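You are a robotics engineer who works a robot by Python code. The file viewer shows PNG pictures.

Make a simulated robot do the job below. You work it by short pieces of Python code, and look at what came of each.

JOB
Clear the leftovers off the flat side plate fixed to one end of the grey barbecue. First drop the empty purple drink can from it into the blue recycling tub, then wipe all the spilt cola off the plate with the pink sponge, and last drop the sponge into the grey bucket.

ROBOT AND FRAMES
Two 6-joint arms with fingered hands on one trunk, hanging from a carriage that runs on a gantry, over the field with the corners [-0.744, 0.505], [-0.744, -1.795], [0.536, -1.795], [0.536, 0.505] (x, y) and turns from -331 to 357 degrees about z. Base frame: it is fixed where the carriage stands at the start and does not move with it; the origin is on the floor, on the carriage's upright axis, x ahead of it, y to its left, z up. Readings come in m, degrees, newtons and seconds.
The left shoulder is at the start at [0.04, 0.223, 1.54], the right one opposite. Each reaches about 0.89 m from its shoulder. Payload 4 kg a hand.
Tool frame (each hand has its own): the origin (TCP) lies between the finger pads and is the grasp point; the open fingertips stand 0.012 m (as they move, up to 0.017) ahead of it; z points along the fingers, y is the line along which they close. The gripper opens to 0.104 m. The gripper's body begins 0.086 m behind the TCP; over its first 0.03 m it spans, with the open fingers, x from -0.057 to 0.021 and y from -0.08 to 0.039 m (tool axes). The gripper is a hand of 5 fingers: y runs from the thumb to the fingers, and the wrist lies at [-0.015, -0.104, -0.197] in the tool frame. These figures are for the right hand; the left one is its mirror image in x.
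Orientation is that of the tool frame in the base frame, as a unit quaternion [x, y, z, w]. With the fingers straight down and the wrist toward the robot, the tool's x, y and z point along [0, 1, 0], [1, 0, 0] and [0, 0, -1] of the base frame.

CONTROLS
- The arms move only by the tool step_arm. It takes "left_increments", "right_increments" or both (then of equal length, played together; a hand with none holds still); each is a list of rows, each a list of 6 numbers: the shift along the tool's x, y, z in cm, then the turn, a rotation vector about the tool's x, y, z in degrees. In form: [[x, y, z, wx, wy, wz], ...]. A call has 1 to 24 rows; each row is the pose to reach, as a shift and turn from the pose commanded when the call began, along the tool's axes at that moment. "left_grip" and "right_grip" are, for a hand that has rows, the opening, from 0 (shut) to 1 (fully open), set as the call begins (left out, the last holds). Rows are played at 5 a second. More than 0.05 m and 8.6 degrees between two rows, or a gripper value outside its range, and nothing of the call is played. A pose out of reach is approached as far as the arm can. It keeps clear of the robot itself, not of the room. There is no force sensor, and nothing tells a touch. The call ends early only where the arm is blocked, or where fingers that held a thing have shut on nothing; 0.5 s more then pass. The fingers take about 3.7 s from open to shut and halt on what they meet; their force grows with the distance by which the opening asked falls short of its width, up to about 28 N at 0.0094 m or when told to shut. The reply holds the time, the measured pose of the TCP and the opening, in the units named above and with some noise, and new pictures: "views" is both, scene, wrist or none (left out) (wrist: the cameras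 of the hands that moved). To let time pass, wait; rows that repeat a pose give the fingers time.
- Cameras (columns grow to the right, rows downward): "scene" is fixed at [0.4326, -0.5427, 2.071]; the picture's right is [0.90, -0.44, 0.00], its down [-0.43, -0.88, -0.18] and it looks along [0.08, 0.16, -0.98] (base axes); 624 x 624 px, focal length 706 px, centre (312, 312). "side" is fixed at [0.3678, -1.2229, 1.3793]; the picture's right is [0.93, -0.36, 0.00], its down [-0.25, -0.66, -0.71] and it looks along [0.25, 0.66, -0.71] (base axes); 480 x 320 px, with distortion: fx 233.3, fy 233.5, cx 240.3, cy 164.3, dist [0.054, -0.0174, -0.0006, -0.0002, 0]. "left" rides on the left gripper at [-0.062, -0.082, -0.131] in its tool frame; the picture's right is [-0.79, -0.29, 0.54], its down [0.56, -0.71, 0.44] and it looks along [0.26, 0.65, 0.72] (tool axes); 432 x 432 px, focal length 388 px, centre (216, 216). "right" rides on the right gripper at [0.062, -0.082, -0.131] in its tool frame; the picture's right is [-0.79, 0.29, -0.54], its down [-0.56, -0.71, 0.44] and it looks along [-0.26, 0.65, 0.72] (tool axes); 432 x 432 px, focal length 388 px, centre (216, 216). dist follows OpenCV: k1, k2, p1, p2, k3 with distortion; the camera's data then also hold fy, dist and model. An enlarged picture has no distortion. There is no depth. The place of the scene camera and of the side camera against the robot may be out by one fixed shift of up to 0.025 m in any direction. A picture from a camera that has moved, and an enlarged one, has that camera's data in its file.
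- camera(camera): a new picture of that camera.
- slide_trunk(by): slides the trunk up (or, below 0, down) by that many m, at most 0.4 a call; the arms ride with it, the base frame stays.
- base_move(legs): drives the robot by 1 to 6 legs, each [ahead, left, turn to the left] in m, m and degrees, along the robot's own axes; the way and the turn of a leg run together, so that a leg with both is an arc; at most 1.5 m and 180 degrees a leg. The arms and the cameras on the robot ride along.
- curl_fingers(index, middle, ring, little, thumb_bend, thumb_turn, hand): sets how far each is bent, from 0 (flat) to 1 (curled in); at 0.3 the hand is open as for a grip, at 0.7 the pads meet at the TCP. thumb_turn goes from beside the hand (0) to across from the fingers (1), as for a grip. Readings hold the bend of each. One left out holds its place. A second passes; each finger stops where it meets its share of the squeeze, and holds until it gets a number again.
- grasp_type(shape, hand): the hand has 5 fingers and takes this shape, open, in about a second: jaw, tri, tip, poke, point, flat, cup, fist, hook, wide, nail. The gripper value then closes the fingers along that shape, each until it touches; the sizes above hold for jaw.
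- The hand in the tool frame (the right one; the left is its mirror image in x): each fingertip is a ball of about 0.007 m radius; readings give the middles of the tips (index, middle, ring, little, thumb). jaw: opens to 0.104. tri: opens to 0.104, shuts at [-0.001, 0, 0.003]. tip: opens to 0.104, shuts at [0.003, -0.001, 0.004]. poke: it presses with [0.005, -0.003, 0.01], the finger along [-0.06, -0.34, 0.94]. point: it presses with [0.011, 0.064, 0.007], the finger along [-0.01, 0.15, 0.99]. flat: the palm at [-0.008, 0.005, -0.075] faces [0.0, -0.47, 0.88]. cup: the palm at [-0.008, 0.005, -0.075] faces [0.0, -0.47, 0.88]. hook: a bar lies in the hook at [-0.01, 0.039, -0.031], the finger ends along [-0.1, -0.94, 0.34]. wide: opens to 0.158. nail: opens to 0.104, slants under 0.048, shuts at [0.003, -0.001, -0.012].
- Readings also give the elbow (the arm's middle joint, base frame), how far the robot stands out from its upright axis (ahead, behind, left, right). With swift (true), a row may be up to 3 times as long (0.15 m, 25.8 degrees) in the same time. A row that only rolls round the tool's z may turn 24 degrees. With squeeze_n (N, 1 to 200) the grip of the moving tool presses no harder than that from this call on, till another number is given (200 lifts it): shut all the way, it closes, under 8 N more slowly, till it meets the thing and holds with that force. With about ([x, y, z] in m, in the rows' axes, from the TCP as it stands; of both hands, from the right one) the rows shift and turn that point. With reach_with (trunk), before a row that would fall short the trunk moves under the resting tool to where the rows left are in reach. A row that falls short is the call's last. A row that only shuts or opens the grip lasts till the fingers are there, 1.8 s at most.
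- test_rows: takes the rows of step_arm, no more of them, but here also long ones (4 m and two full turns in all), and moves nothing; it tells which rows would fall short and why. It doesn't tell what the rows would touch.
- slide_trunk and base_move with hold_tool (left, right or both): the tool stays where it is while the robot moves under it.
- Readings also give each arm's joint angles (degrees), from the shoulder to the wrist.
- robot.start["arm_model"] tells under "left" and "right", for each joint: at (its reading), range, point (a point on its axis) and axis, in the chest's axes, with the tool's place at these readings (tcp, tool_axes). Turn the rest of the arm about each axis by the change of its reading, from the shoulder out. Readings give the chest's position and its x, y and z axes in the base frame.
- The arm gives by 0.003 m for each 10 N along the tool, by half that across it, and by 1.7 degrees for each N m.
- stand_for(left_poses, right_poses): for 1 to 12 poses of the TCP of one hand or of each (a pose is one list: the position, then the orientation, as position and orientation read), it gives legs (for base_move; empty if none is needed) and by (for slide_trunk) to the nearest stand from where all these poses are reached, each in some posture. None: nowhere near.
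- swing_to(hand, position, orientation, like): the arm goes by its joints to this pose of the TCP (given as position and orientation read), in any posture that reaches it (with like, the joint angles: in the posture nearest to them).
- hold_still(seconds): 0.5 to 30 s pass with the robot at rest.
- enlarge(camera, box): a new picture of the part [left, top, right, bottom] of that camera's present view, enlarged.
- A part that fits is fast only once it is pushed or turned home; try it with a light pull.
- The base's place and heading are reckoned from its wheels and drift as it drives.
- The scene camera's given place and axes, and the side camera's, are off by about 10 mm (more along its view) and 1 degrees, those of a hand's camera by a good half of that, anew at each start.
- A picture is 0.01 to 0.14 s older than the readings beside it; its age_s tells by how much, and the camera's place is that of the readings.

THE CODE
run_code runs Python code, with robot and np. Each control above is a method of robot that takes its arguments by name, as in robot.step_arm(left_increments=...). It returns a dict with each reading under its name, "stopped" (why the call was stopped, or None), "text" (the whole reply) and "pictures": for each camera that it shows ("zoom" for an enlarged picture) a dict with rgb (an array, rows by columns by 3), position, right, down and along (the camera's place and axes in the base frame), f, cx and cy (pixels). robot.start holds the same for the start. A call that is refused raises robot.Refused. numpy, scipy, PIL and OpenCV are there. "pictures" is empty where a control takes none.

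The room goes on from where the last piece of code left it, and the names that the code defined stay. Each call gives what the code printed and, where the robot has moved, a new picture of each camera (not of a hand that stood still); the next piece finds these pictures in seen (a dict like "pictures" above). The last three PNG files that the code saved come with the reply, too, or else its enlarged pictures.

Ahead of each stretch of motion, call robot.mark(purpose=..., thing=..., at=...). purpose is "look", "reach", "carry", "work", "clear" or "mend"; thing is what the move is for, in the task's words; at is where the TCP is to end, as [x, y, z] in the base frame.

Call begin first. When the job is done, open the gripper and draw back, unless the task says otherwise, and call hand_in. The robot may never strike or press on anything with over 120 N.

Request:
begin()

```text
The code runs in /workdir/runs/start0.
t: 0.0
left_position: [0.6221, -0.0132, 0.9822]
left_orientation: [0.707, 0.708, 0.0, -0.001]
left_opening: 0.1037
left_shape: jaw
left_bend: [0.3, 0.3, 0.3, 0.3, 0.3, 0.98]
left_fingertips: [[-0.0113, 0.0579, 0.0033], [0.0107, 0.0593, 0.0043], [0.0312, 0.0591, -0.0003], [0.0552, 0.0547, -0.0181], [-0.0004, -0.059, 0.0021]]
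left_joint angles: [32.3, -16.1, 0.0, 45.3, 156.0, 42.9, -163.3]
left_elbow: [0.2425, 0.1254, 1.2784]
right_position: [0.3433, -0.4355, 1.042]
right_orientation: [0.707, 0.707, 0.0, 0.0]
right_opening: 0.1039
right_shape: jaw
right_bend: [0.3, 0.3, 0.3, 0.3, 0.3, 0.98]
right_fingertips: [[0.0107, 0.0577, 0.0033], [-0.0108, 0.0585, 0.0038], [-0.0311, 0.0592, 0.0006], [-0.0545, 0.0551, -0.0179], [-0.0005, -0.0586, 0.0016]]
right_joint angles: [-33.5, 45.3, 0.0, 115.1, 21.2, -41.1, 27.3]
right_elbow: [-0.0691, -0.4695, 1.3219]
trunk travel left (down, up): [-0.713, 0.087]
robot x, y, heading: [0.0, -0.0013, -0.1]
stands out: [0.698, 0.139, 0.292, 0.545]
chest position: [0.0001, 0.0001, 1.5395]
chest axes: [[1.0, 0.0, 0.0], [0.0, 1.0, 0.0], [0.0, 0.0, 1.0]]
at 0 s; pictures: scene, right, left, side
```

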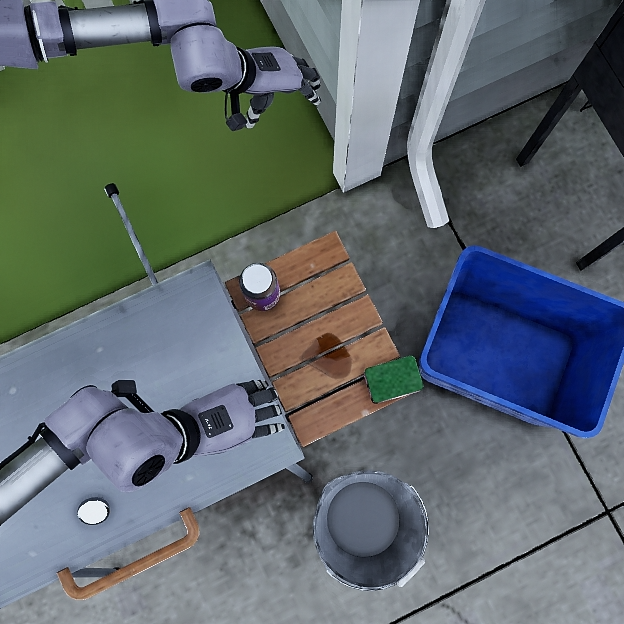

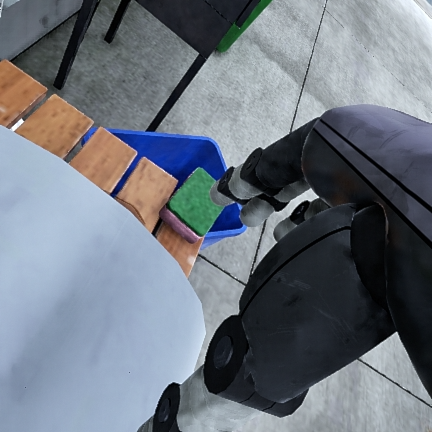

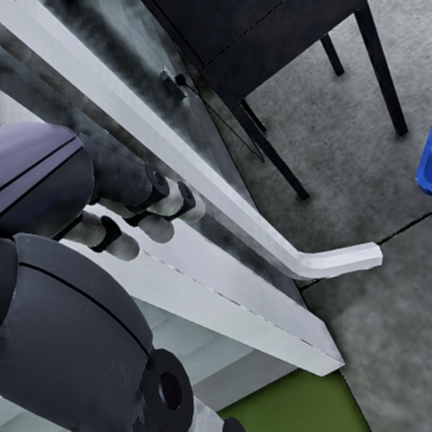

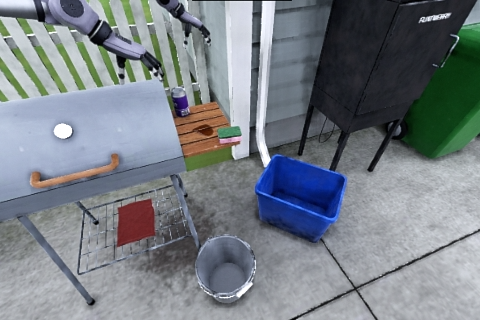

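```python
import json
print({k:v for k,v in robot.start.items() if k not in('pictures','text')})
for k,p in robot.start['pictures'].items():
    print(k,{a:b for a,b in p.items() if a!='rgb'})
z1=robot.enlarge(camera='scene',box=[200,210,450,460])
z2=robot.enlarge(camera='side',box=[150,70,260,180])
print(z1['text'],z2['text'])
for z in (z1,z2):
    print({a:b for a,b in z['pictures']['zoom'].items() if a!='rgb'}, z['pictures']['zoom']['rgb'].shape)
```

```text
{'stopped': None, 't': 0.0, 'left_position': [0.6221, -0.0132, 0.9822], 'left_orientation': [0.707, 0.708, 0.0, -0.001], 'left_opening': 0.1037, 'left_shape': 'jaw', 'left_bend': [0.3, 0.3, 0.3, 0.3, 0.3, 0.98], 'left_fingertips': [[-0.0113, 0.0579, 0.0033], [0.0107, 0.0593, 0.0043], [0.0312, 0.0591, -0.0003], [0.0552, 0.0547, -0.0181], [-0.0004, -0.059, 0.0021]], 'left_joint angles': [32.3, -16.1, 0.0, 45.3, 156.0, 42.9, -163.3], 'left_elbow': [0.2425, 0.1254, 1.2784], 'right_position': [0.3433, -0.4355, 1.042], 'right_orientation': [0.707, 0.707, 0.0, 0.0], 'right_opening': 0.1039, 'right_shape': 'jaw', 'right_bend': [0.3, 0.3, 0.3, 0.3, 0.3, 0.98], 'right_fingertips': [[0.0107, 0.0577, 0.0033], [-0.0108, 0.0585, 0.0038], [-0.0311, 0.0592, 0.0006], [-0.0545, 0.0551, -0.0179], [-0.0005, -0.0586, 0.0016]], 'right_joint angles': [-33.5, 45.3, 0.0, 115.1, 21.2, -41.1, 27.3], 'right_elbow': [-0.0691, -0.4695, 1.3219], 'trunk travel left (down, up)': [-0.713, 0.087], 'robot x, y, heading': [0.0, -0.0013, -0.1], 'stands out': [0.698, 0.139, 0.292, 0.545], 'chest position': [0.0001, 0.0001, 1.5395], 'chest axes': [[1.0, 0.0, 0.0], [0.0, 1.0, 0.0], [0.0, 0.0, 1.0]], 'arm_model': {'left': {'at': [32.29, -16.13, 0.0, 45.3, 156.03, 42.94, -163.34], 'range': [[-66.0, 170.0], [-23.0, 147.0], [0.0, 0.0], [2.0, 144.0], [-164.0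, 164.0], [-115.0, 115.0], [-172.0, 172.0]], 'point': [[0.04, 0.1524, 0.0], [0.04, 0.223, 0.0], [0.093, 0.1943, -0.0838], [0.2422, 0.1274, -0.2633], [0.3303, 0.1021, -0.311], [0.518, 0.0011, -0.362], [0.5511, 0.0011, -0.406]], 'axis': [[0.0, -1.0, 0.0], [0.8454, 0.0, 0.5342], [0.0, 0.0, 0.0], [-0.1484, -0.9606, 0.2349], [-0.9619, 0.1954, 0.1914], [0.229, 0.958, 0.1725], [-0.6021, 0.0002, 0.7984]], 'slides': [False, False, False, False, False, False, False], 'tcp': [0.6225, -0.0139, -0.5592], 'tool_axes': [[0.0001, 1.0, -0.0001], [1.0, -0.0001, 0.0004], [0.0004, -0.0001, -1.0]]}, 'right': {'at': [-33.51, 45.33, 0.0, 115.11, 21.19, -41.05, 27.35], 'range': [[-66.0, 170.0], [-23.0, 147.0], [0.0, 0.0], [2.0, 144.0], [-164.0, 164.0], [-115.0, 115.0], [-172.0, 172.0]], 'point': [[0.04, -0.1523, 0.0], [0.04, -0.223, 0.0], [-0.0001, -0.2964, -0.0605], [-0.0683, -0.4677, -0.2184], [0.0227, -0.4574, -0.2664], [0.2388, -0.4496, -0.3019], [0.2719, -0.4496, -0.3458]], 'axis': [[0.0, -1.0, 0.0], [-0.8338, 0.0, 0.5521], [0.0, 0.0, 0.0], [0.3926, -0.703, 0.593], [0.9197, 0.3018, -0.2511], [0.3669, -0.8883, 0.2764], [0.6018, 0.0001, -0.7986]], 'slides': [False, False, False, False, False, False, False], 'tcp': [0.3432, -0.4346, -0.4991], 'tool_axes': [[-0.0001, 1.0, 0.0001], [1.0, 0.0001, 0.0], [0.0, 0.0001, -1.0]]}}}
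scene {'position': array([ 0.4326, -0.5427,  2.071 ]), 'right': array([ 0.8973, -0.4414,  0.    ]), 'down': array([-0.4341, -0.8825, -0.1809]), 'along': array([ 0.0799,  0.1623, -0.9835]), 'f': 705.6, 'cx': 312.0, 'cy': 312.0, 'age_s': 0.051}
right {'position': array([ 0.2615, -0.3732,  1.1713]), 'right': array([ 0.2887, -0.789 ,  0.5423]), 'down': array([-0.7055, -0.5582, -0.4366]), 'along': array([ 0.6473, -0.2565, -0.7178]), 'f': 388.5, 'cx': 216.0, 'cy': 216.0, 'age_s': 0.027}
left {'position': array([ 0.5397, -0.0751,  1.1131]), 'right': array([-0.2885, -0.7884, -0.5433]), 'down': array([-0.7058,  0.5586, -0.4357]), 'along': array([ 0.647 ,  0.2578, -0.7176]), 'f': 388.5, 'cx': 216.0, 'cy': 216.0, 'age_s': 0.03}
side {'position': array([ 0.3678, -1.2229,  1.3793]), 'right': array([ 0.9341, -0.3569,  0.    ]), 'down': array([-0.2519, -0.6594, -0.7083]), 'along': array([ 0.2528,  0.6617, -0.7059]), 'f': 233.3, 'cx': 240.3, 'cy': 164.3, 'fy': 233.5, 'dist': array([ 0.054 , -0.0174, -0.0006, -0.0002,  0.    ]), 'model': 'radial', 'age_s': 0.052}
2.50 times; it has an f, cx and cy of its own 2.93 times; it has an f, cx and cy of its own
{'position': array([ 0.4326, -0.5427,  2.071 ]), 'right': array([ 0.8973, -0.4414,  0.    ]), 'down': array([-0.4341, -0.8825, -0.1809]), 'along': array([ 0.0799,  0.1623, -0.9835]), 'f': 1761.2, 'cx': 279.6, 'cy': 254.6, 'age_s': 0.051} (624, 624, 3)
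{'position': array([ 0.3678, -1.2229,  1.3793]), 'right': array([ 0.9341, -0.3569,  0.    ]), 'down': array([-0.2519, -0.6594, -0.7083]), 'along': array([ 0.2528,  0.6617, -0.7059]), 'f': 684.6, 'cx': 342.4, 'cy': 273.8, 'age_s': 0.052} (320, 480, 3)
at 0 s; pictures: 002_zoom.png, 003_zoom.png
```

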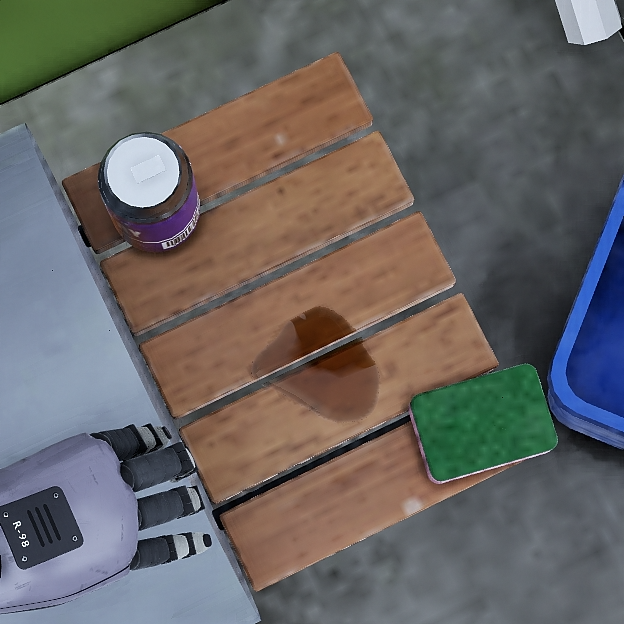

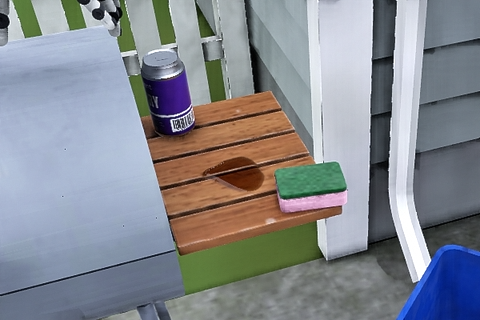

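```python
import cv2
from PIL import Image
from scipy.spatial.transform import Rotation as Rot
def ray(p,u,v):
    if p.get('dist') is not None:
        K=np.array([[p['f'],0,p['cx']],[0,p['fy'],p['cy']],[0,0,1]])
        x,y=cv2.undistortPoints(np.array([[[u,v]]],float),K,np.array(p['dist']))[0,0]
    else:
        x=(u-p['cx'])/p['f'];y=(v-p['cy'])/p['f']
    d=np.array(p['along'])+x*np.array(p['right'])+y*np.array(p['down'])
    return np.array(p['position']),d/np.linalg.norm(d)
def tri(*obs):
    A=np.zeros((3,3));b=np.zeros(3);rs=[ray(*o) for o in obs]
    for o,d in rs:
        M=np.eye(3)-np.outer(d,d);A+=M;b+=M@o
    X=np.linalg.solve(A,b)
    return X.round(4),[round(float(np.linalg.norm(np.cross(X-o,d))),4) for o,d in rs]
def onz(p,u,v,z):
    o,d=ray(p,u,v);return (o+d*(z-o[2])/d[2]).round(4)
def proj(p,X):
    d=np.array(X)-p['position'];x,y,z=d@p['right'],d@p['down'],d@p['along']
    if p.get('dist') is not None:
        K=np.array([[p['f'],0,p['cx']],[0,p['fy'],p['cy']],[0,0,1]])
        return cv2.projectPoints(np.array([[x,y,z]],float),np.zeros(3),np.zeros(3),K,np.array(p['dist']))[0][0,0]
    return np.array([p['cx']+p['f']*x/z,p['cy']+p['f']*y/z])
S1=z1['pictures']['zoom'];D1=z2['pictures']['zoom']
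P0=robot.start['pictures']
for n,a,b in [('plate far right',(338,53),(270,91)),('plate near left',(256,590),(179,249)),('can top',(143,171),(160,59)),('sp nearleft',(433,482),(278,196)),('sp near right',(558,447),(347,187)),('sp far right',(534,363),(338,161)),('sp far left',(409,397),(274,169)),('spill left',(250,372),(202,175))]:
    print(n,tri((S1,*a),(D1,*b)))
z3=robot.enlarge(camera='side',box=[162,80,216,120])
z4=robot.enlarge(camera='side',box=[178,110,253,160])
z5=robot.enlarge(camera='right',box=[100,130,260,290])
```

```text
plate far right (array([ 0.6355, -0.2077,  0.7802]), [0.0108, 0.0108])
plate near left (array([ 0.408 , -0.5421,  0.7781]), [0.0058, 0.0058])
can top (array([ 0.4606, -0.2538,  0.8927]), [0.0094, 0.0094])
sp nearleft (array([ 0.5511, -0.5289,  0.8154]), [0.0087, 0.0087])
sp near right (array([ 0.6421, -0.5455,  0.8173]), [0.0085, 0.0085])
sp far right (array([ 0.6535, -0.4847,  0.8163]), [0.0098, 0.0098])
sp far left (array([ 0.5637, -0.4676,  0.8138]), [0.0084, 0.0084])
spill left (array([ 0.472 , -0.3981,  0.7791]), [0.0072, 0.0072])
at 0 s; pictures: 004_zoom.png, 005_zoom.png, 006_zoom.png
```

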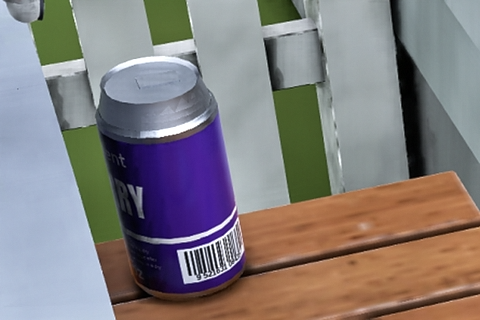

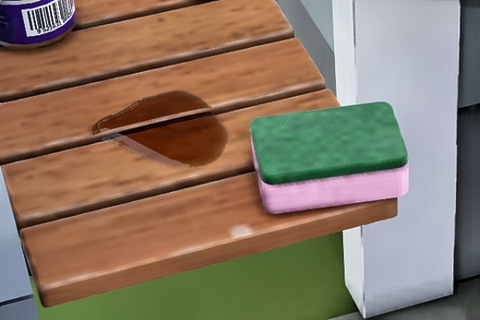

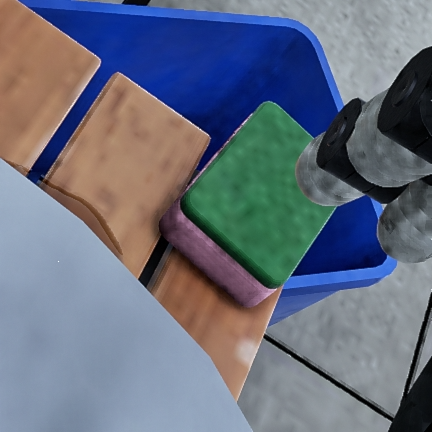

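```python
def tool(r,h):
    return np.array(r[h+'_position']),Rot.from_quat(r[h+'_orientation']).as_matrix()
def tips(r,h):
    p,R=tool(r,h);return p+np.array(r[h+'_fingertips'])@R.T
def show(p,pts,name,scale=1,col=(255,0,0)):
    im=np.ascontiguousarray(p['rgb']).copy()
    if scale!=1: im=cv2.resize(im,None,fx=scale,fy=scale,interpolation=cv2.INTER_CUBIC)
    for X in pts:
        u,v=proj(p,X)*scale
        if abs(u)<1e4 and abs(v)<1e4: cv2.circle(im,(int(round(u)),int(round(v))),3,col,-1)
    if name: Image.fromarray(im).save(name)
    return im
def zoom(c,box): return robot.enlarge(camera=c,box=box)['pictures']['zoom']
r0=robot.start
T=np.vstack([tips(r0,'left'),tips(r0,'right')])
SR=zoom('scene',[210,355,314,459]);SL=zoom('scene',[230,45,334,149])
DR=zoom('side',[100,35,181,89]);DL=zoom('side',[155,0,236,54])
a=np.hstack([show(SR,T,None),show(SL,T,None)]);Image.fromarray(a).save('a.png')
a=np.hstack([show(DR,T,None,1.5),show(DL,T,None,1.5)]);Image.fromarray(a).save('b.png')
a=np.hstack([show(P0['right'],T[5:],None,1.5),show(P0['left'],T[:5],None,1.5)]);Image.fromarray(a).save('c.png')
print(T)
```

```text
[[ 0.68001118 -0.02441342  0.97880224]
 [ 0.68137869 -0.00241007  0.97783139]
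 [ 0.68115624  0.01808311  0.98246066]
 [ 0.67674753  0.04205169  1.00030078]
 [ 0.56309771 -0.01368048  0.98018277]
 [ 0.401      -0.4248      1.0387    ]
 [ 0.4018     -0.4463      1.0382    ]
 [ 0.4025     -0.4666      1.0414    ]
 [ 0.3984     -0.49        1.0599    ]
 [ 0.2847     -0.436       1.0404    ]]
at 0 s; pictures: a.png, b.png, c.png
```

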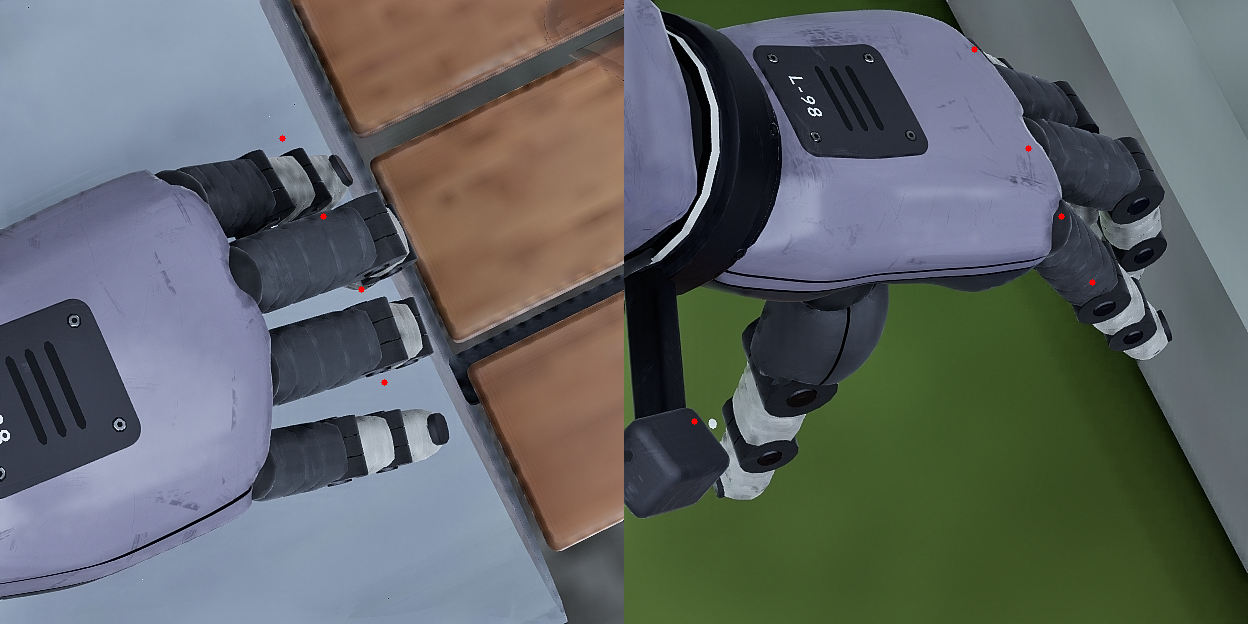

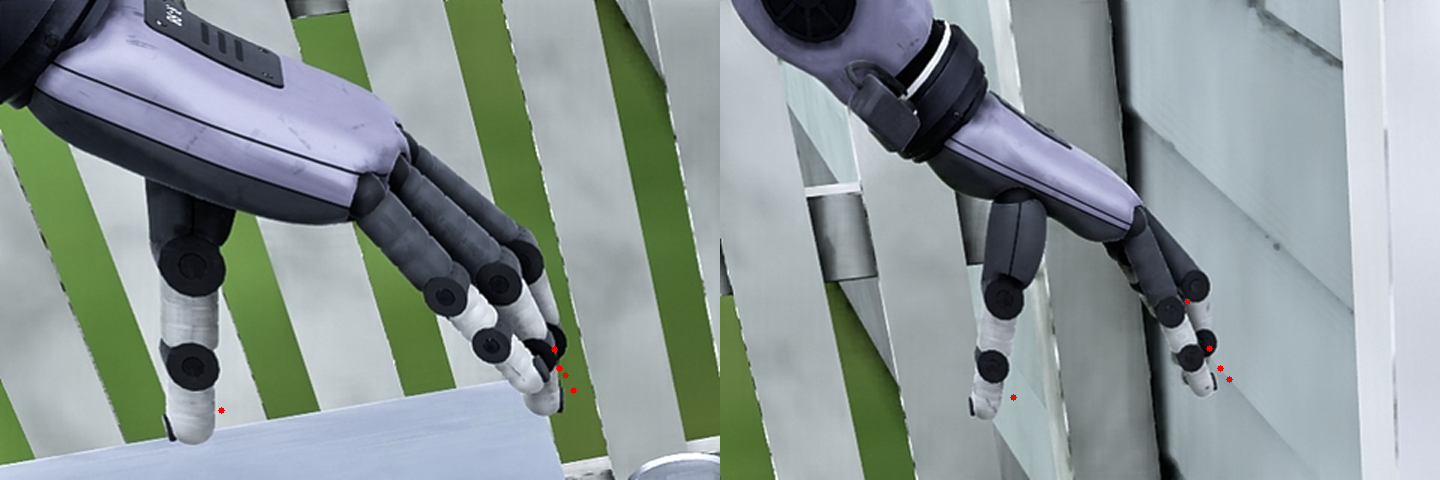

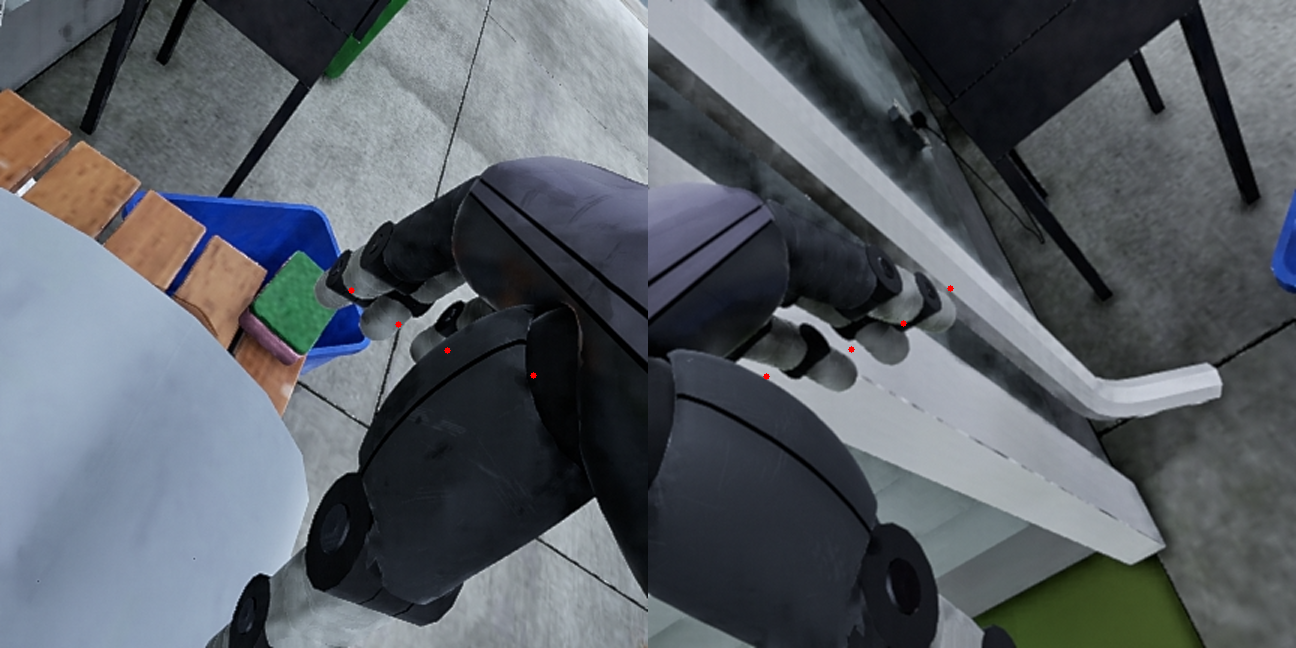

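```python
S3=z3['pictures']['zoom'];D4=z4['pictures']['zoom'];R5=z5['pictures']['zoom']
R6=zoom('right',[0,30,160,190])
S7=zoom('scene',[312,100,624,412])
S8=zoom('scene',[290,290,624,624])
D7=zoom('side',[220,120,400,240])
D8=zoom('side',[180,180,390,320])
L7=zoom('left',[216,150,432,400])
def grid(p,s=1,step=50):
    im=cv2.resize(np.ascontiguousarray(p['rgb']),None,fx=s,fy=s,interpolation=cv2.INTER_CUBIC)
    return im
Image.fromarray(np.hstack([grid(S7),grid(S8)])).save('a.png')
Image.fromarray(np.vstack([grid(D7,2),grid(D8,2)])).save('b.png')
Image.fromarray(np.hstack([grid(R6,1.5),grid(L7,1.5)])).save('c.png')
```

```text
at 0 s; pictures: a.png, b.png, c.png
```

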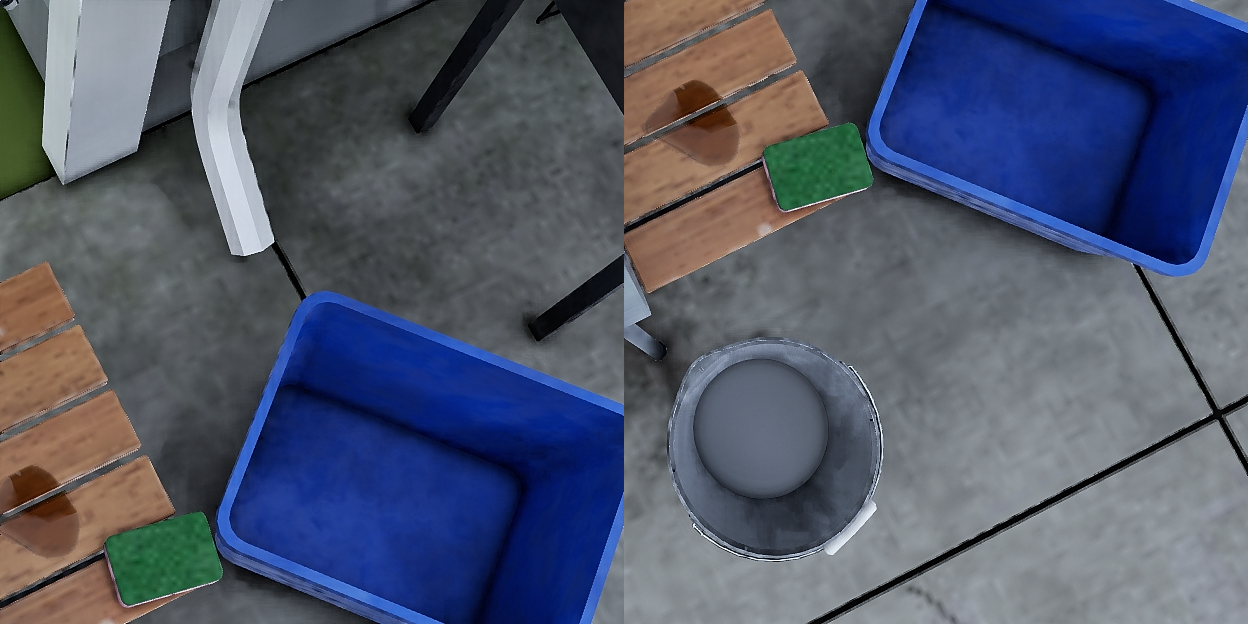

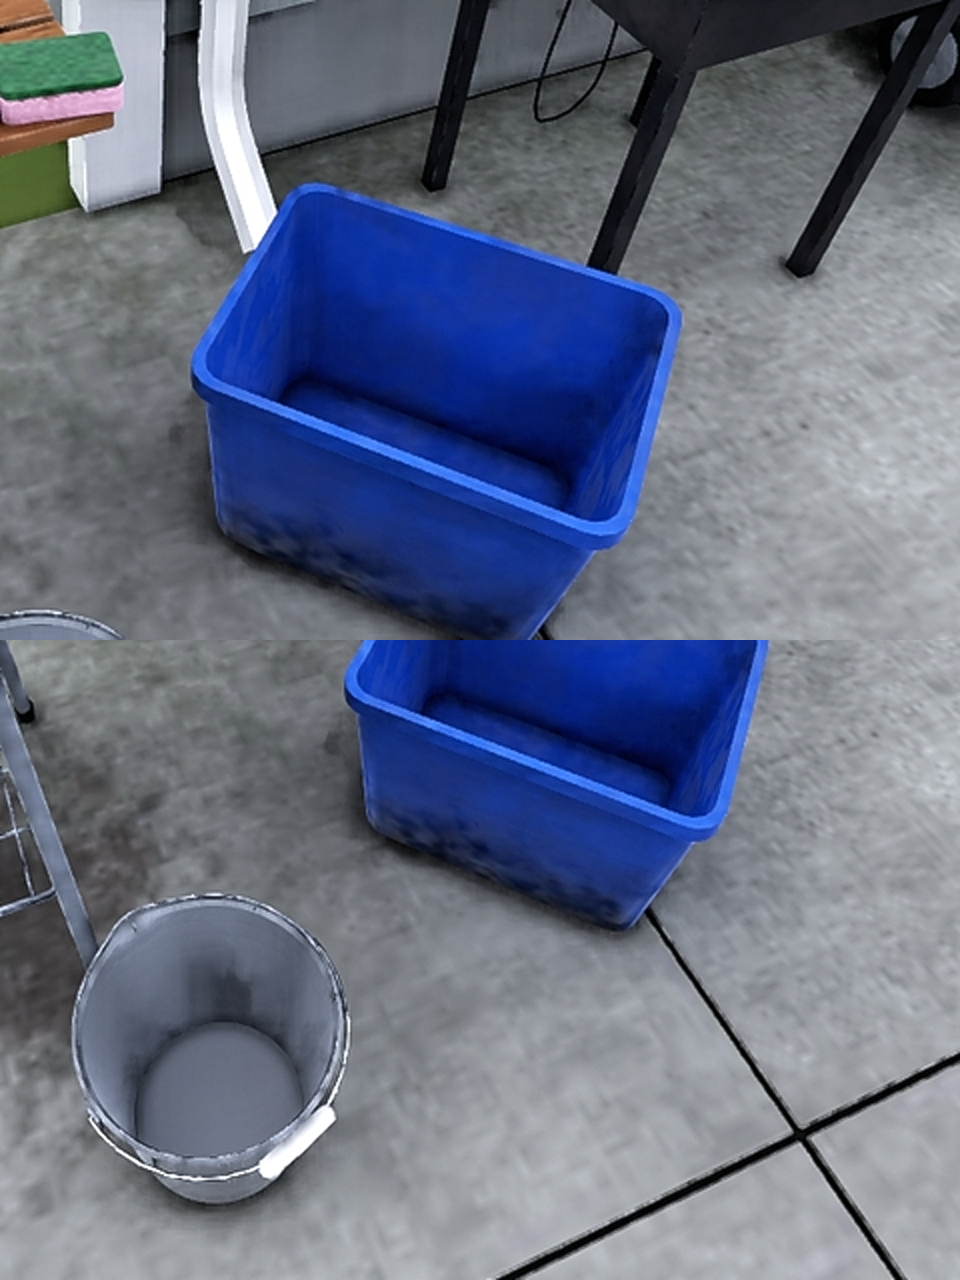

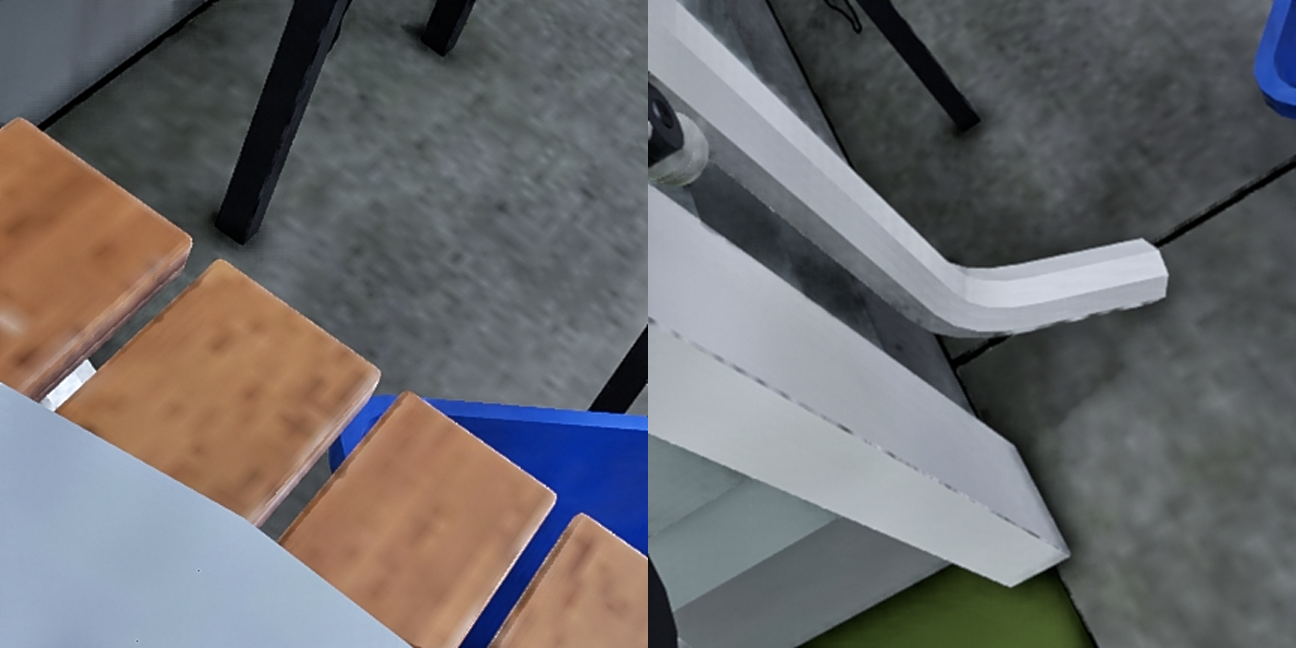

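```python
from scipy.optimize import least_squares
cams=['scene','side','right','left']
def corr(p,c,x=None):
    x=CAL if x is None else x
    i=cams.index(c);t=x[6*i:6*i+3];w=x[6*i+3:6*i+6]
    M=np.array([p['right'],p['down'],p['along']]).T
    M2=M@Rot.from_rotvec(w).as_matrix()
    q=dict(p);q['position']=np.array(p['position'])+M@t+(x[24:27] if i<2 else 0)
    q['right'],q['down'],q['along']=M2.T
    return q
PR,PL=P0['right'],P0['left']
known=[('scene',SR,(328,176),T[5]),('scene',SR,(425,434),T[8]),('scene',SL,(519,338),T[0]),('scene',SL,(121,478),T[4]),
('side',DR,(191/1.5,422/1.5),T[9]),('side',DR,(527/1.5,375/1.5),T[8]),('side',DL,(267/1.5,405/1.5),T[4]),('side',DL,(481/1.5,383/1.5),T[0]),
('right',PR,(334/1.5,290/1.5),T[5]),('right',PR,(381/1.5,319/1.5),T[6]),('right',PR,(434/1.5,349/1.5),T[7]),
('left',PL,(288/1.5,314/1.5),T[0]),('left',PL,(239/1.5,343/1.5),T[1]),('left',PL,(187/1.5,368/1.5),T[2])]
feat={
'p_fr':[('scene',S1,(338,53)),('side',D1,(270,91)),('right',R6,(20/1.5,117/1.5))],
'p_s1b':[('scene',S1,(373,122)),('right',R6,(193/1.5,240/1.5))],
'p_s2a':[('scene',S1,(378,131)),('right',R6,(221/1.5,259/1.5))],
'p_s2b':[('scene',S1,(414,202)),('right',R6,(381/1.5,372/1.5))],
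'p_s3a':[('scene',S1,(420,211)),('right',R6,(408/1.5,391/1.5)),('side',D4,(297,38))],
'p_s3b':[('scene',S1,(456,283)),('right',R6,(557/1.5,495/1.5)),('right',R5,(102,61))],
'p_s4a':[('scene',S1,(462,293)),('right',R5,(118,72)),('side',D4,(329,89))],
'p_nl':[('scene',S1,(256,590)),('side',D4,(38,284))],
'can':[('scene',S1,(142,172)),('side',S3,(150,79))],
'sp_nl':[('scene',S1,(433,480)),('side',D4,(263,179)),('right',R5,(279,284))],
'sp_nr':[('scene',S1,(556,447)),('side',D4,(406,159))],
'sp_fr':[('scene',S1,(533,365)),('side',D4,(389,102)),('right',R5,(269,101))],
'sp_fl':[('scene',S1,(412,399)),('side',D4,(252,119)),('right',R5,(183,202))],
'p_spot':[('scene',S1,(412,506)),('side',D4,(240,232)),('right',R5,(246,350))],
'f_post':[('scene',S7,(64,184)),('side',D7,(86/2,211/2)),('left',L7,((1069-648)/1.5,555/1.5))],
'f_post2':[('scene',S7,(138,151)),('side',D7,(161/2,191/2)),('left',L7,((1015-648)/1.5,446/1.5))],
'f_leg':[('scene',S7,(417,134)),('side',D7,(432/2,192/2)),('left',L7,((962-648)/1.5,133/1.5)),('right',R6,(243/1.5,245/1.5))],
'f_cross':[('scene',S8,(1218-624,413)),('side',D8,(801/2,(1134-640)/2))],
}
names=list(feat)
X0=np.array([tri(*[(p,*uv) for c,p,uv in feat[n]])[0] for n in names])
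def res(v,verbose=False):
    x=v[:27];zp=v[27];X=v[28:].reshape(-1,3);r=[]
    for i in range(4):
        s=1 if i<2 else .6
        r+=list(x[6*i:6*i+3]/(np.array([.007,.007,.012])*s))+list(x[6*i+3:6*i+6]/(np.radians(.7)*s))
    r+=list(x[24:27]/.012)
    for c,p,uv,P in known:
        q=corr(p,c,x);d=np.linalg.norm(P-q['position'])
        e=(proj(q,P)-uv)/p['f']*d;r+=list(e/.0015)
        if verbose:print(c,(e*1000).round(1))
    for n,P in zip(names,X):
        for c,p,uv in feat[n]:
            q=corr(p,c,x);d=np.linalg.norm(P-q['position'])
            e=(proj(q,P)-uv)/p['f']*d;r+=list(e/(.0006+.001*d))
            if verbose:print(n,c,(e*1000).round(1))
        if n[:2]=='p_':r.append((P[2]-zp)/.001)
        if n[:2]=='f_':r.append(P[2]/.003)
    return np.array(r)
sol=least_squares(res,np.r_[np.zeros(27),.78,X0.ravel()],x_scale=.01)
CAL=sol.x[:27];print(sol.cost,CAL.round(4),sol.x[27]);res(sol.x,True)
cov=np.linalg.inv(sol.jac.T@sol.jac);sd=np.sqrt(np.diag(cov))
FX=dict(zip(names,sol.x[28:].reshape(-1,3)))
for i,n in enumerate(names):print(n,FX[n].round(4),sd[28+3*i:31+3*i].round(4))
```

```text
31.688533332892842 [-0.0071  0.002   0.0027  0.0164 -0.0055 -0.0089  0.0078 -0.0011 -0.0026
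 -0.0007  0.001   0.0085  0.0048  0.     -0.0036 -0.0037  0.0025  0.0031
  0.0046 -0.0025 -0.0044  0.0225  0.0057  0.0142  0.0005 -0.0032  0.0004] 0.7633471547296439
scene [-1.3  2.7]
scene [-0.6 -0.1]
scene [0.7 0.6]
scene [ 1. -1.]
side [ 0.6 -1. ]
side [0.2 0.4]
side [-0.5 -1.4]
side [0.3 0.2]
right [ 0.3 -0.7]
right [0.3 0.9]
right [-1.4 -0.6]
left [-0.7 -1.4]
left [0.5 0.3]
left [1.2 1.1]
p_fr scene [-0.2  0.4]
p_fr side [ 0.2 -0.2]
p_fr right [-0.  -0.1]
p_s1b scene [-0.6 -0.4]
p_s1b right [0.2 0. ]
p_s2a scene [0.2 0.8]
p_s2a right [-0.1 -0.3]
p_s2b scene [-0.6 -0.8]
p_s2b right [0.3 0.1]
p_s3a scene [-0.3  1. ]
p_s3a right [-0.  -0.4]
p_s3a side [ 0.1 -0. ]
p_s3b scene [-0.5 -0.6]
p_s3b right [0.3 0.3]
p_s3b right [-0.  -0.2]
p_s4a scene [-0.3  0.5]
p_s4a right [ 0.  -0.3]
p_s4a side [0.  0.1]
p_nl scene [-0.6 -1.3]
p_nl side [0.3 1.4]
can scene [ 0.9 -0.3]
can side [-0.7  0.2]
sp_nl scene [ 1.7 -0.5]
sp_nl side [ 0.2 -1.3]
sp_nl right [-0.3  1. ]
sp_nr scene [ 0.4 -0.1]
sp_nr side [-0.3  0.1]
sp_fr scene [-0.6 -0.7]
sp_fr side [-0.4  1. ]
sp_fr right [ 0.4 -0.4]
sp_fl scene [-0.4 -0.5]
sp_fl side [-0.6  1. ]
sp_fl right [ 0.3 -0.4]
p_spot scene [ 0.3 -1. ]
p_spot side [ 0.4 -0.5]
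p_spot right [0.  0.7]
f_post scene [-0.2  1.4]
f_post side [2.1 0.5]
f_post left [-0.5  0.8]
f_post2 scene [1.3 4.2]
f_post2 side [1.5 2.5]
f_post2 left [-2.2  1.4]
f_leg scene [-1.2 -5.7]
f_leg side [-2.8 -1.1]
f_leg left [ 2.7 -3.5]
f_leg right [-0.9  0.3]
f_cross scene [0.3 0.7]
f_cross side [-0.1 -0.3]
p_fr [ 0.6444 -0.1819  0.7633] [0.0016 0.0017 0.0016]
p_s1b [ 0.6443 -0.2423  0.7633] [0.0018 0.0015 0.0017]
p_s2a [ 0.6447 -0.2519  0.7633] [0.0018 0.0015 0.0017]
p_s2b [ 0.6447 -0.312   0.7633] [0.0018 0.0014 0.0017]
p_s3a [ 0.6451 -0.3219  0.7632] [0.0016 0.0014 0.0016]
p_s3b [ 0.6452 -0.3819  0.7633] [0.0018 0.0012 0.0017]
p_s4a [ 0.6455 -0.3918  0.7633] [0.0017 0.0013 0.0016]
p_nl [ 0.4119 -0.5212  0.7638] [0.0016 0.002  0.0017]
can [ 0.4653 -0.2342  0.8859] [0.0013 0.0024 0.0024]
sp_nl [ 0.5621 -0.5083  0.7949] [0.0016 0.0014 0.002 ]
sp_nr [ 0.6512 -0.5253  0.7957] [0.002  0.0022 0.003 ]
sp_fr [ 0.6631 -0.4641  0.7945] [0.0018 0.0014 0.0021]
sp_fl [ 0.5727 -0.4485  0.7947] [0.0016 0.0013 0.002 ]
p_spot [ 0.542  -0.5167  0.7633] [0.0016 0.0014 0.0016]
f_post [0.8511 0.1312 0.0011] [0.0042 0.0038 0.0027]
f_post2 [0.9781 0.1261 0.0028] [0.0044 0.0038 0.0027]
f_leg [ 1.3869 -0.0257 -0.0032] [0.0055 0.0038 0.0027]
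f_cross [ 1.1043e+00 -1.0461e+00 -4.0000e-04] [0.0058 0.0041 0.0029]
at 0 s; pictures: none, as the robot has not moved
```

```python
cs=lambda p:corr(p,'scene');cd=lambda p:corr(p,'side');cr=lambda p:corr(p,'right');cl=lambda p:corr(p,'left')
ZP=0.7633
PS,PD=cs(P0['scene']),cd(P0['side'])
print('tub')
print(tri((cs(S7),315,295),(cd(D7),305/2,187/2)))
print(tri((cs(S7),220,540),(cd(D7),196/2,372/2)))
print(tri((cs(S8),1190-624,271),(cd(D7),615/2,532/2)))
print(onz(cd(D7),677/2,303/2,.32))
print('bucket bottom',tri((cs(S8),761-624,428),(cd(D8),220/2,(1105-640)/2)))
print('bucket rim',tri((cs(S8),775-624,447),(cd(D8),210/2,(1025-640)/2)))
for z in (.24,.26,.28):
    print(z,[onz(cs(S8),u-624,v,z)[:2] for u,v in[(668,447),(880,447),(775,338),(775,556)]],[onz(cd(D8),u/2,(v-640)/2,z)[:2] for u,v in[(72,1030),(349,1020),(210,893),(210,1160)]])
print('spill');SP=[onz(cs(S1),u,v,ZP) for u,v in [(250,372),(262,350),(290,320),(318,306),(345,318),(365,345),(381,378),(374,405),(350,421),(325,417),(290,398)]];print(np.array(SP))
print('plate',[onz(cs(S1),u,v,ZP) for u,v in[(62,181),(338,53),(256,590),(101,262)]])
print('lid top corner',tri((cs(S1),27,124),(cd(D1),107,28)))
S9=zoom('scene',[150,220,370,500]);D9=zoom('side',[100,60,280,190])
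Image.fromarray(grid(S9,1.5)).save('a.png');Image.fromarray(grid(D9,2)).save('b.png')
# ortho picture of the plate
def ortho(p,z,x0=.38,x1=.70,y0=-.56,y1=-.16,s=2000):
    xs=np.arange(x0,x1,1/s);ys=np.arange(y1,y0,-1/s);X,Y=np.meshgrid(xs,ys)
    d=np.stack([X,Y,np.full_like(X,z)],-1)-p['position']
    u=p['cx']+p['f']*(d@p['right'])/(d@p['along']);v=p['cy']+p['f']*(d@p['down'])/(d@p['along'])
    return cv2.remap(np.ascontiguousarray(p['rgb']),u.astype('f4'),v.astype('f4'),cv2.INTER_LINEAR)
O0=ortho(cs(S1),ZP);O0d=ortho(cd(D1),ZP)
Image.fromarray(np.hstack([O0,O0d])).save('c.png')
```

```text
tub
(array([ 1.0072, -0.2482,  0.3264]), [0.0013, 0.0013])
(array([ 0.7533, -0.4768,  0.3404]), [0.0022, 0.0022])
(array([ 1.0545, -0.7961,  0.3286]), [0.0003, 0.0003])
[ 1.3125 -0.5714  0.32  ]
bucket bottom (array([ 0.4721, -0.7658,  0.0052]), [0.0005, 0.0005])
bucket rim (array([ 0.4718, -0.7693,  0.2487]), [0.0003, 0.0003])
0.24 [array([ 0.3438, -0.7088]), array([ 0.5983, -0.8308]), array([ 0.5357, -0.6437]), array([ 0.4109, -0.8932])] [array([ 0.3357, -0.7177]), array([ 0.6106, -0.8143]), array([ 0.521 , -0.6221]), array([ 0.4305, -0.8891])]
0.26 [array([ 0.3447, -0.707 ]), array([ 0.5965, -0.8277]), array([ 0.5345, -0.6426]), array([ 0.411 , -0.8894])] [array([ 0.3364, -0.7267]), array([ 0.6065, -0.8216]), array([ 0.5184, -0.6328]), array([ 0.4295, -0.895 ])]
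0.28 [array([ 0.3456, -0.7052]), array([ 0.5946, -0.8245]), array([ 0.5333, -0.6415]), array([ 0.4112, -0.8856])] [array([ 0.3371, -0.7357]), array([ 0.6024, -0.8289]), array([ 0.5159, -0.6434]), array([ 0.4286, -0.901 ])]
spill
[[ 0.4767 -0.3765  0.7633]
 [ 0.4919 -0.3654  0.7633]
 [ 0.5206 -0.354   0.7633]
 [ 0.5442 -0.3535  0.7633]
 [ 0.5584 -0.3705  0.7633]
 [ 0.5629 -0.3954  0.7633]
 [ 0.5627 -0.4228  0.7633]
 [ 0.5491 -0.4386  0.7633]
 [ 0.5278 -0.4416  0.7633]
 [ 0.5124 -0.4309  0.7633]
 [ 0.4951 -0.4069  0.7633]]
plate [array([ 0.4104, -0.182 ,  0.7633]), array([ 0.6447, -0.1817,  0.7633]), array([ 0.412 , -0.5226,  0.7633]), array([ 0.4111, -0.2522,  0.7633])]
lid top corner (array([ 0.4049, -0.1785,  0.9187]), [0.0023, 0.0023])
at 0 s; pictures: a.png, b.png, c.png
```

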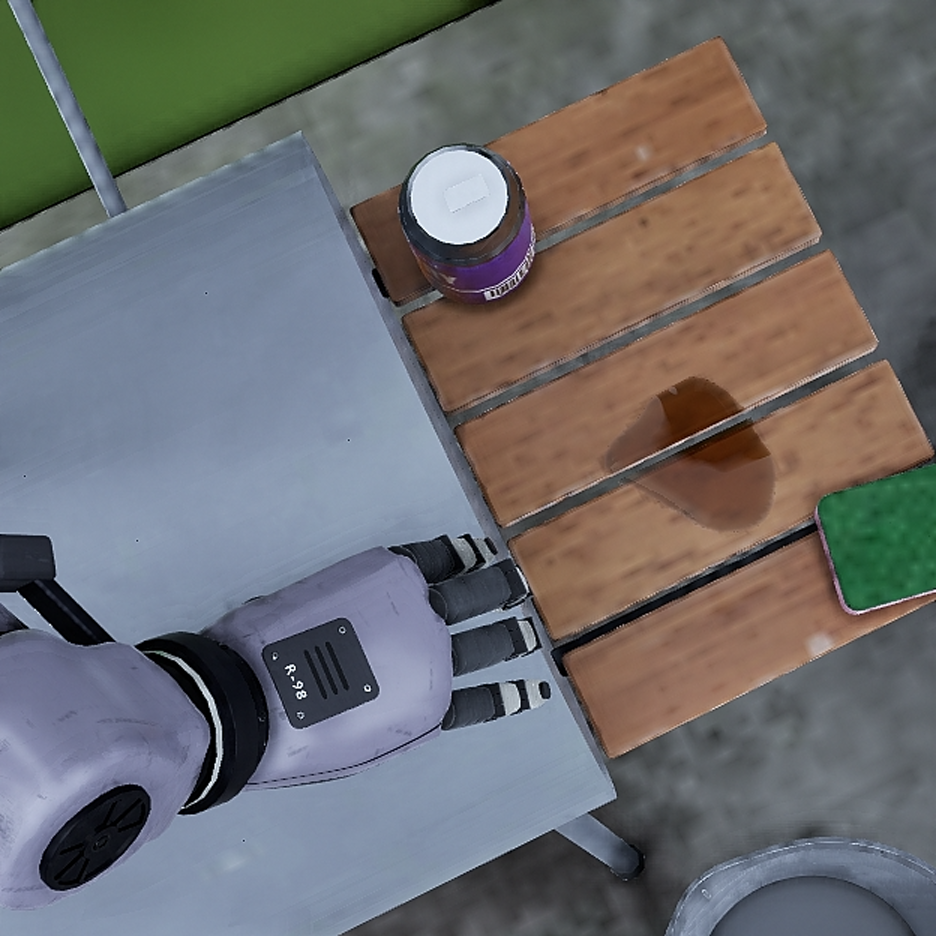

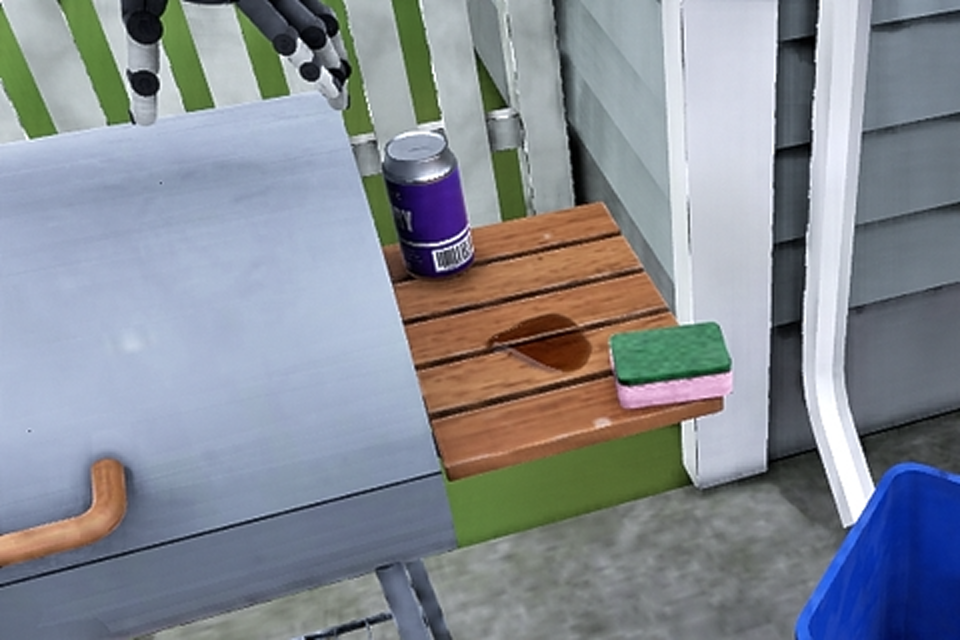

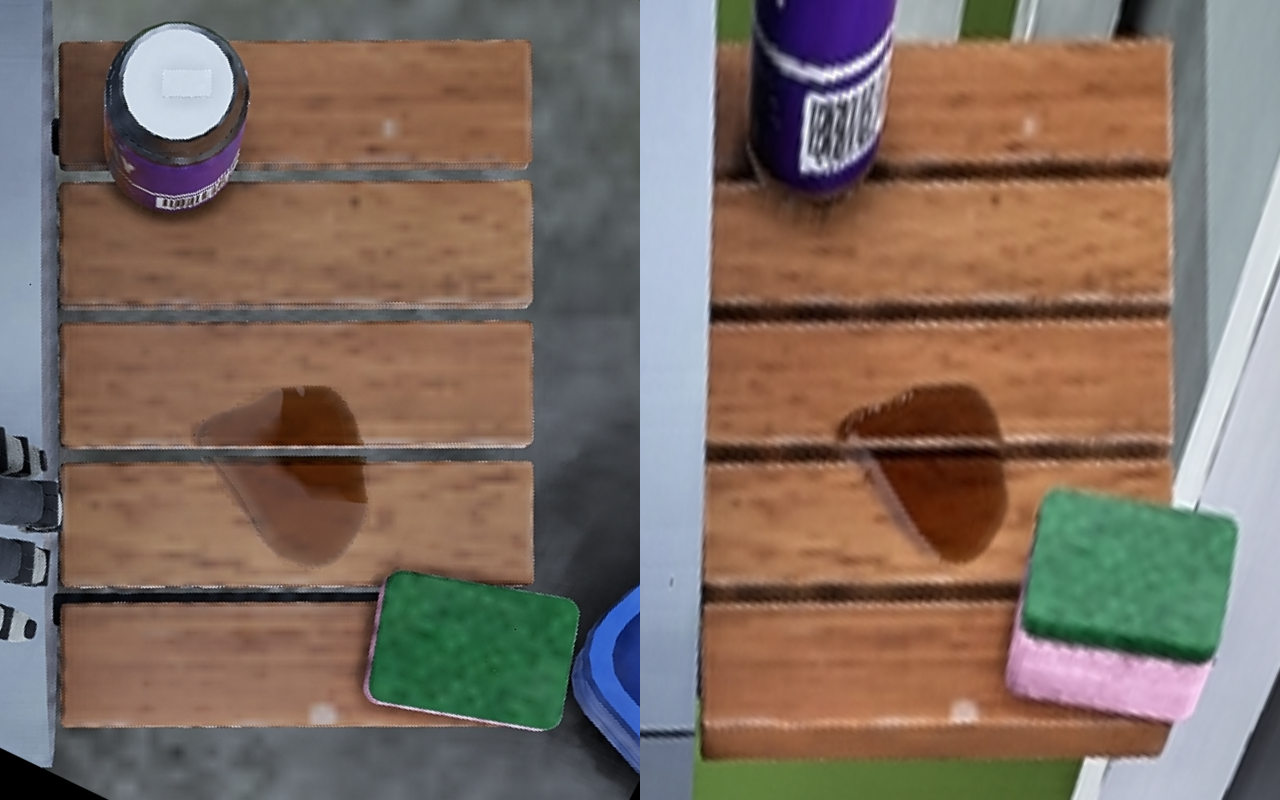

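```python
def onx(p,u,v,x):
    o,d=ray(p,u,v);return (o+d*(x-o[0])/d[0]).round(4)
PRc=cr(PR)
for uv in [(0,188),(95,240),(165,292),(230,352),(272,405),(301,455),(308,505),(303,545)]:
    print(onx(PRc,uv[0]/1.5,uv[1]/1.5,.405))
print('lid front corner',tri((cs(S9),616/1.5,797/1.5),(cd(D9),441/2,470/2)))
print('handle',tri((PS,193,540),(PD,116,165)),tri((PS,74,594),(PD,35,184)))
print('thermo',tri((PS,93,511),(PD,63,130)))
for z in (.9,1.0,1.1,1.2,1.3):print(z,proj(PD,[0,0,z]),proj(PS,[0,0,z]))
AM=robot.start['arm_model']
def fk(h,q,full=False):
    m=AM[h];R=np.eye(3);t=np.zeros(3);pts=[];axs=[]
    for i in range(7):
        p=np.array(m['point'][i]);a=np.array(m['axis'][i])
        pts.append(R@p+t);axs.append(R@a)
        if i==2:continue
        Ri=Rot.from_rotvec(a/np.linalg.norm(a)*np.radians(q[i]-m['at'][i])).as_matrix()
        t=R@(p-Ri@p)+t;R=R@Ri
    P=R@np.array(m['tcp'])+t;Rt=R@np.array(m['tool_axes']).T
    return (P,Rt,np.array(pts),np.array(axs)) if full else (P,Rt)
def ik(h,P,R,q0,n=60):
    q=np.array(q0,float);lo,hi=np.array(AM[h]['range']).T;idx=[0,1,3,4,5,6]
    for it in range(n):
        p,r,pts,axs=fk(h,q,True)
        e=np.r_[P-p,.3*Rot.from_matrix(R@r.T).as_rotvec()]
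        if np.linalg.norm(e)<1e-4:break
        J=np.array([np.r_[np.cross(axs[i],p-pts[i]),.3*axs[i]] for i in idx]).T
        dq=J.T@np.linalg.solve(J@J.T+1e-4*np.eye(6),e)
        dq*=min(1,.3/np.abs(dq).max())
        q[idx]+=np.degrees(dq);q=np.clip(q,lo,hi)
    return q,np.linalg.norm(e)
Rz=lambda a:Rot.from_euler('z',a,degrees=True).as_matrix()
RD=np.array([[0,1,0],[1,0,0],[0,0,-1.]]).T
def ori(head,pitch=0,roll=0):
    # pitch>0: fingers swing ahead (away from wrist side)
    return Rz(head)@Rot.from_euler('y',-pitch,degrees=True).as_matrix()@Rot.from_euler('x',roll,degrees=True).as_matrix()@RD
def tochest(st,P,R):
    M=Rz(st[3]);return M.T@(np.array(P)-np.array(st[:3])),M.T@R
def toworld(st,P): return np.array(P)@Rz(st[3]).T+np.array(st[:3])
np.set_printoptions(suppress=True,precision=4,linewidth=160)
st0=(0,0,1.54,0)
for hd in (-30,-45,-60,-75,-90):
    q=AM['right']['at']
    for s in np.linspace(0,1,8):
        q,e=ik('right',*tochest(st0,np.array([.3433,-.4355,1.042])*(1-s)+s*np.array([.4655,-.234,.855]),ori(hd*s)),q)
    print(hd,q.round(0),round(e,4),toworld(st0,fk('right',q,True)[2][[3,5]]).round(3).tolist())
DT=zoom('side',[0,0,120,80])
```

```text
[ 0.405  -0.3078  0.9732]
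[ 0.405  -0.3465  0.9791]
[ 0.405  -0.3795  0.9759]
[ 0.405  -0.4169  0.9653]
[ 0.405  -0.4501  0.9474]
[ 0.405  -0.4838  0.9217]
[ 0.405  -0.5183  0.876 ]
[ 0.405  -0.5505  0.8205]
lid front corner (array([ 0.4064, -0.5434,  0.7793]), [0.0006, 0.0006])
handle (array([ 0.1889, -0.5825,  0.8452]), [0.0058, 0.0058]) (array([-0.0276, -0.5762,  0.8406]), [0.0012, 0.0012])
thermo (array([ 0.0796, -0.4738,  0.9384]), [0.0005, 0.0005])
0.9 [60.17484683 80.44481716] [-47.2687481  271.40750274]
1.0 [46.30621217 56.73541069] [-79.23841145 255.29819216]
1.1 [30.27457702 29.19038193] [-117.40228613  236.06765779]
1.2 [11.77469512 -2.98549364] [-163.75369681  212.71147596]
1.3 [ -9.24995231 -40.49085154] [-221.24401723  183.74246816]
-30 [  4.  -8.   0.  55. -48. -34.  63.] 0.0 [[0.095, -0.176, 1.202], [0.368, -0.195, 1.052]]
-45 [  7.  -9.   0.  50. -56. -42.  83.] 0.0 [[0.11, -0.166, 1.207], [0.381, -0.171, 1.052]]
-60 [ 11. -11.   0.  44. -59. -51.  98.] 0.0 [[0.134, -0.158, 1.214], [0.4, -0.151, 1.052]]
-75 [ 17. -12.   0.  35. -58. -60. 112.] 0.0 [[0.166, -0.153, 1.226], [0.424, -0.137, 1.052]]
-90 [ 25. -12.   0.  23. -54. -66. 127.] 0.0 [[0.208, -0.151, 1.247], [0.451, -0.13, 1.052]]
at 0 s; pictures: 019_zoom.png
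```

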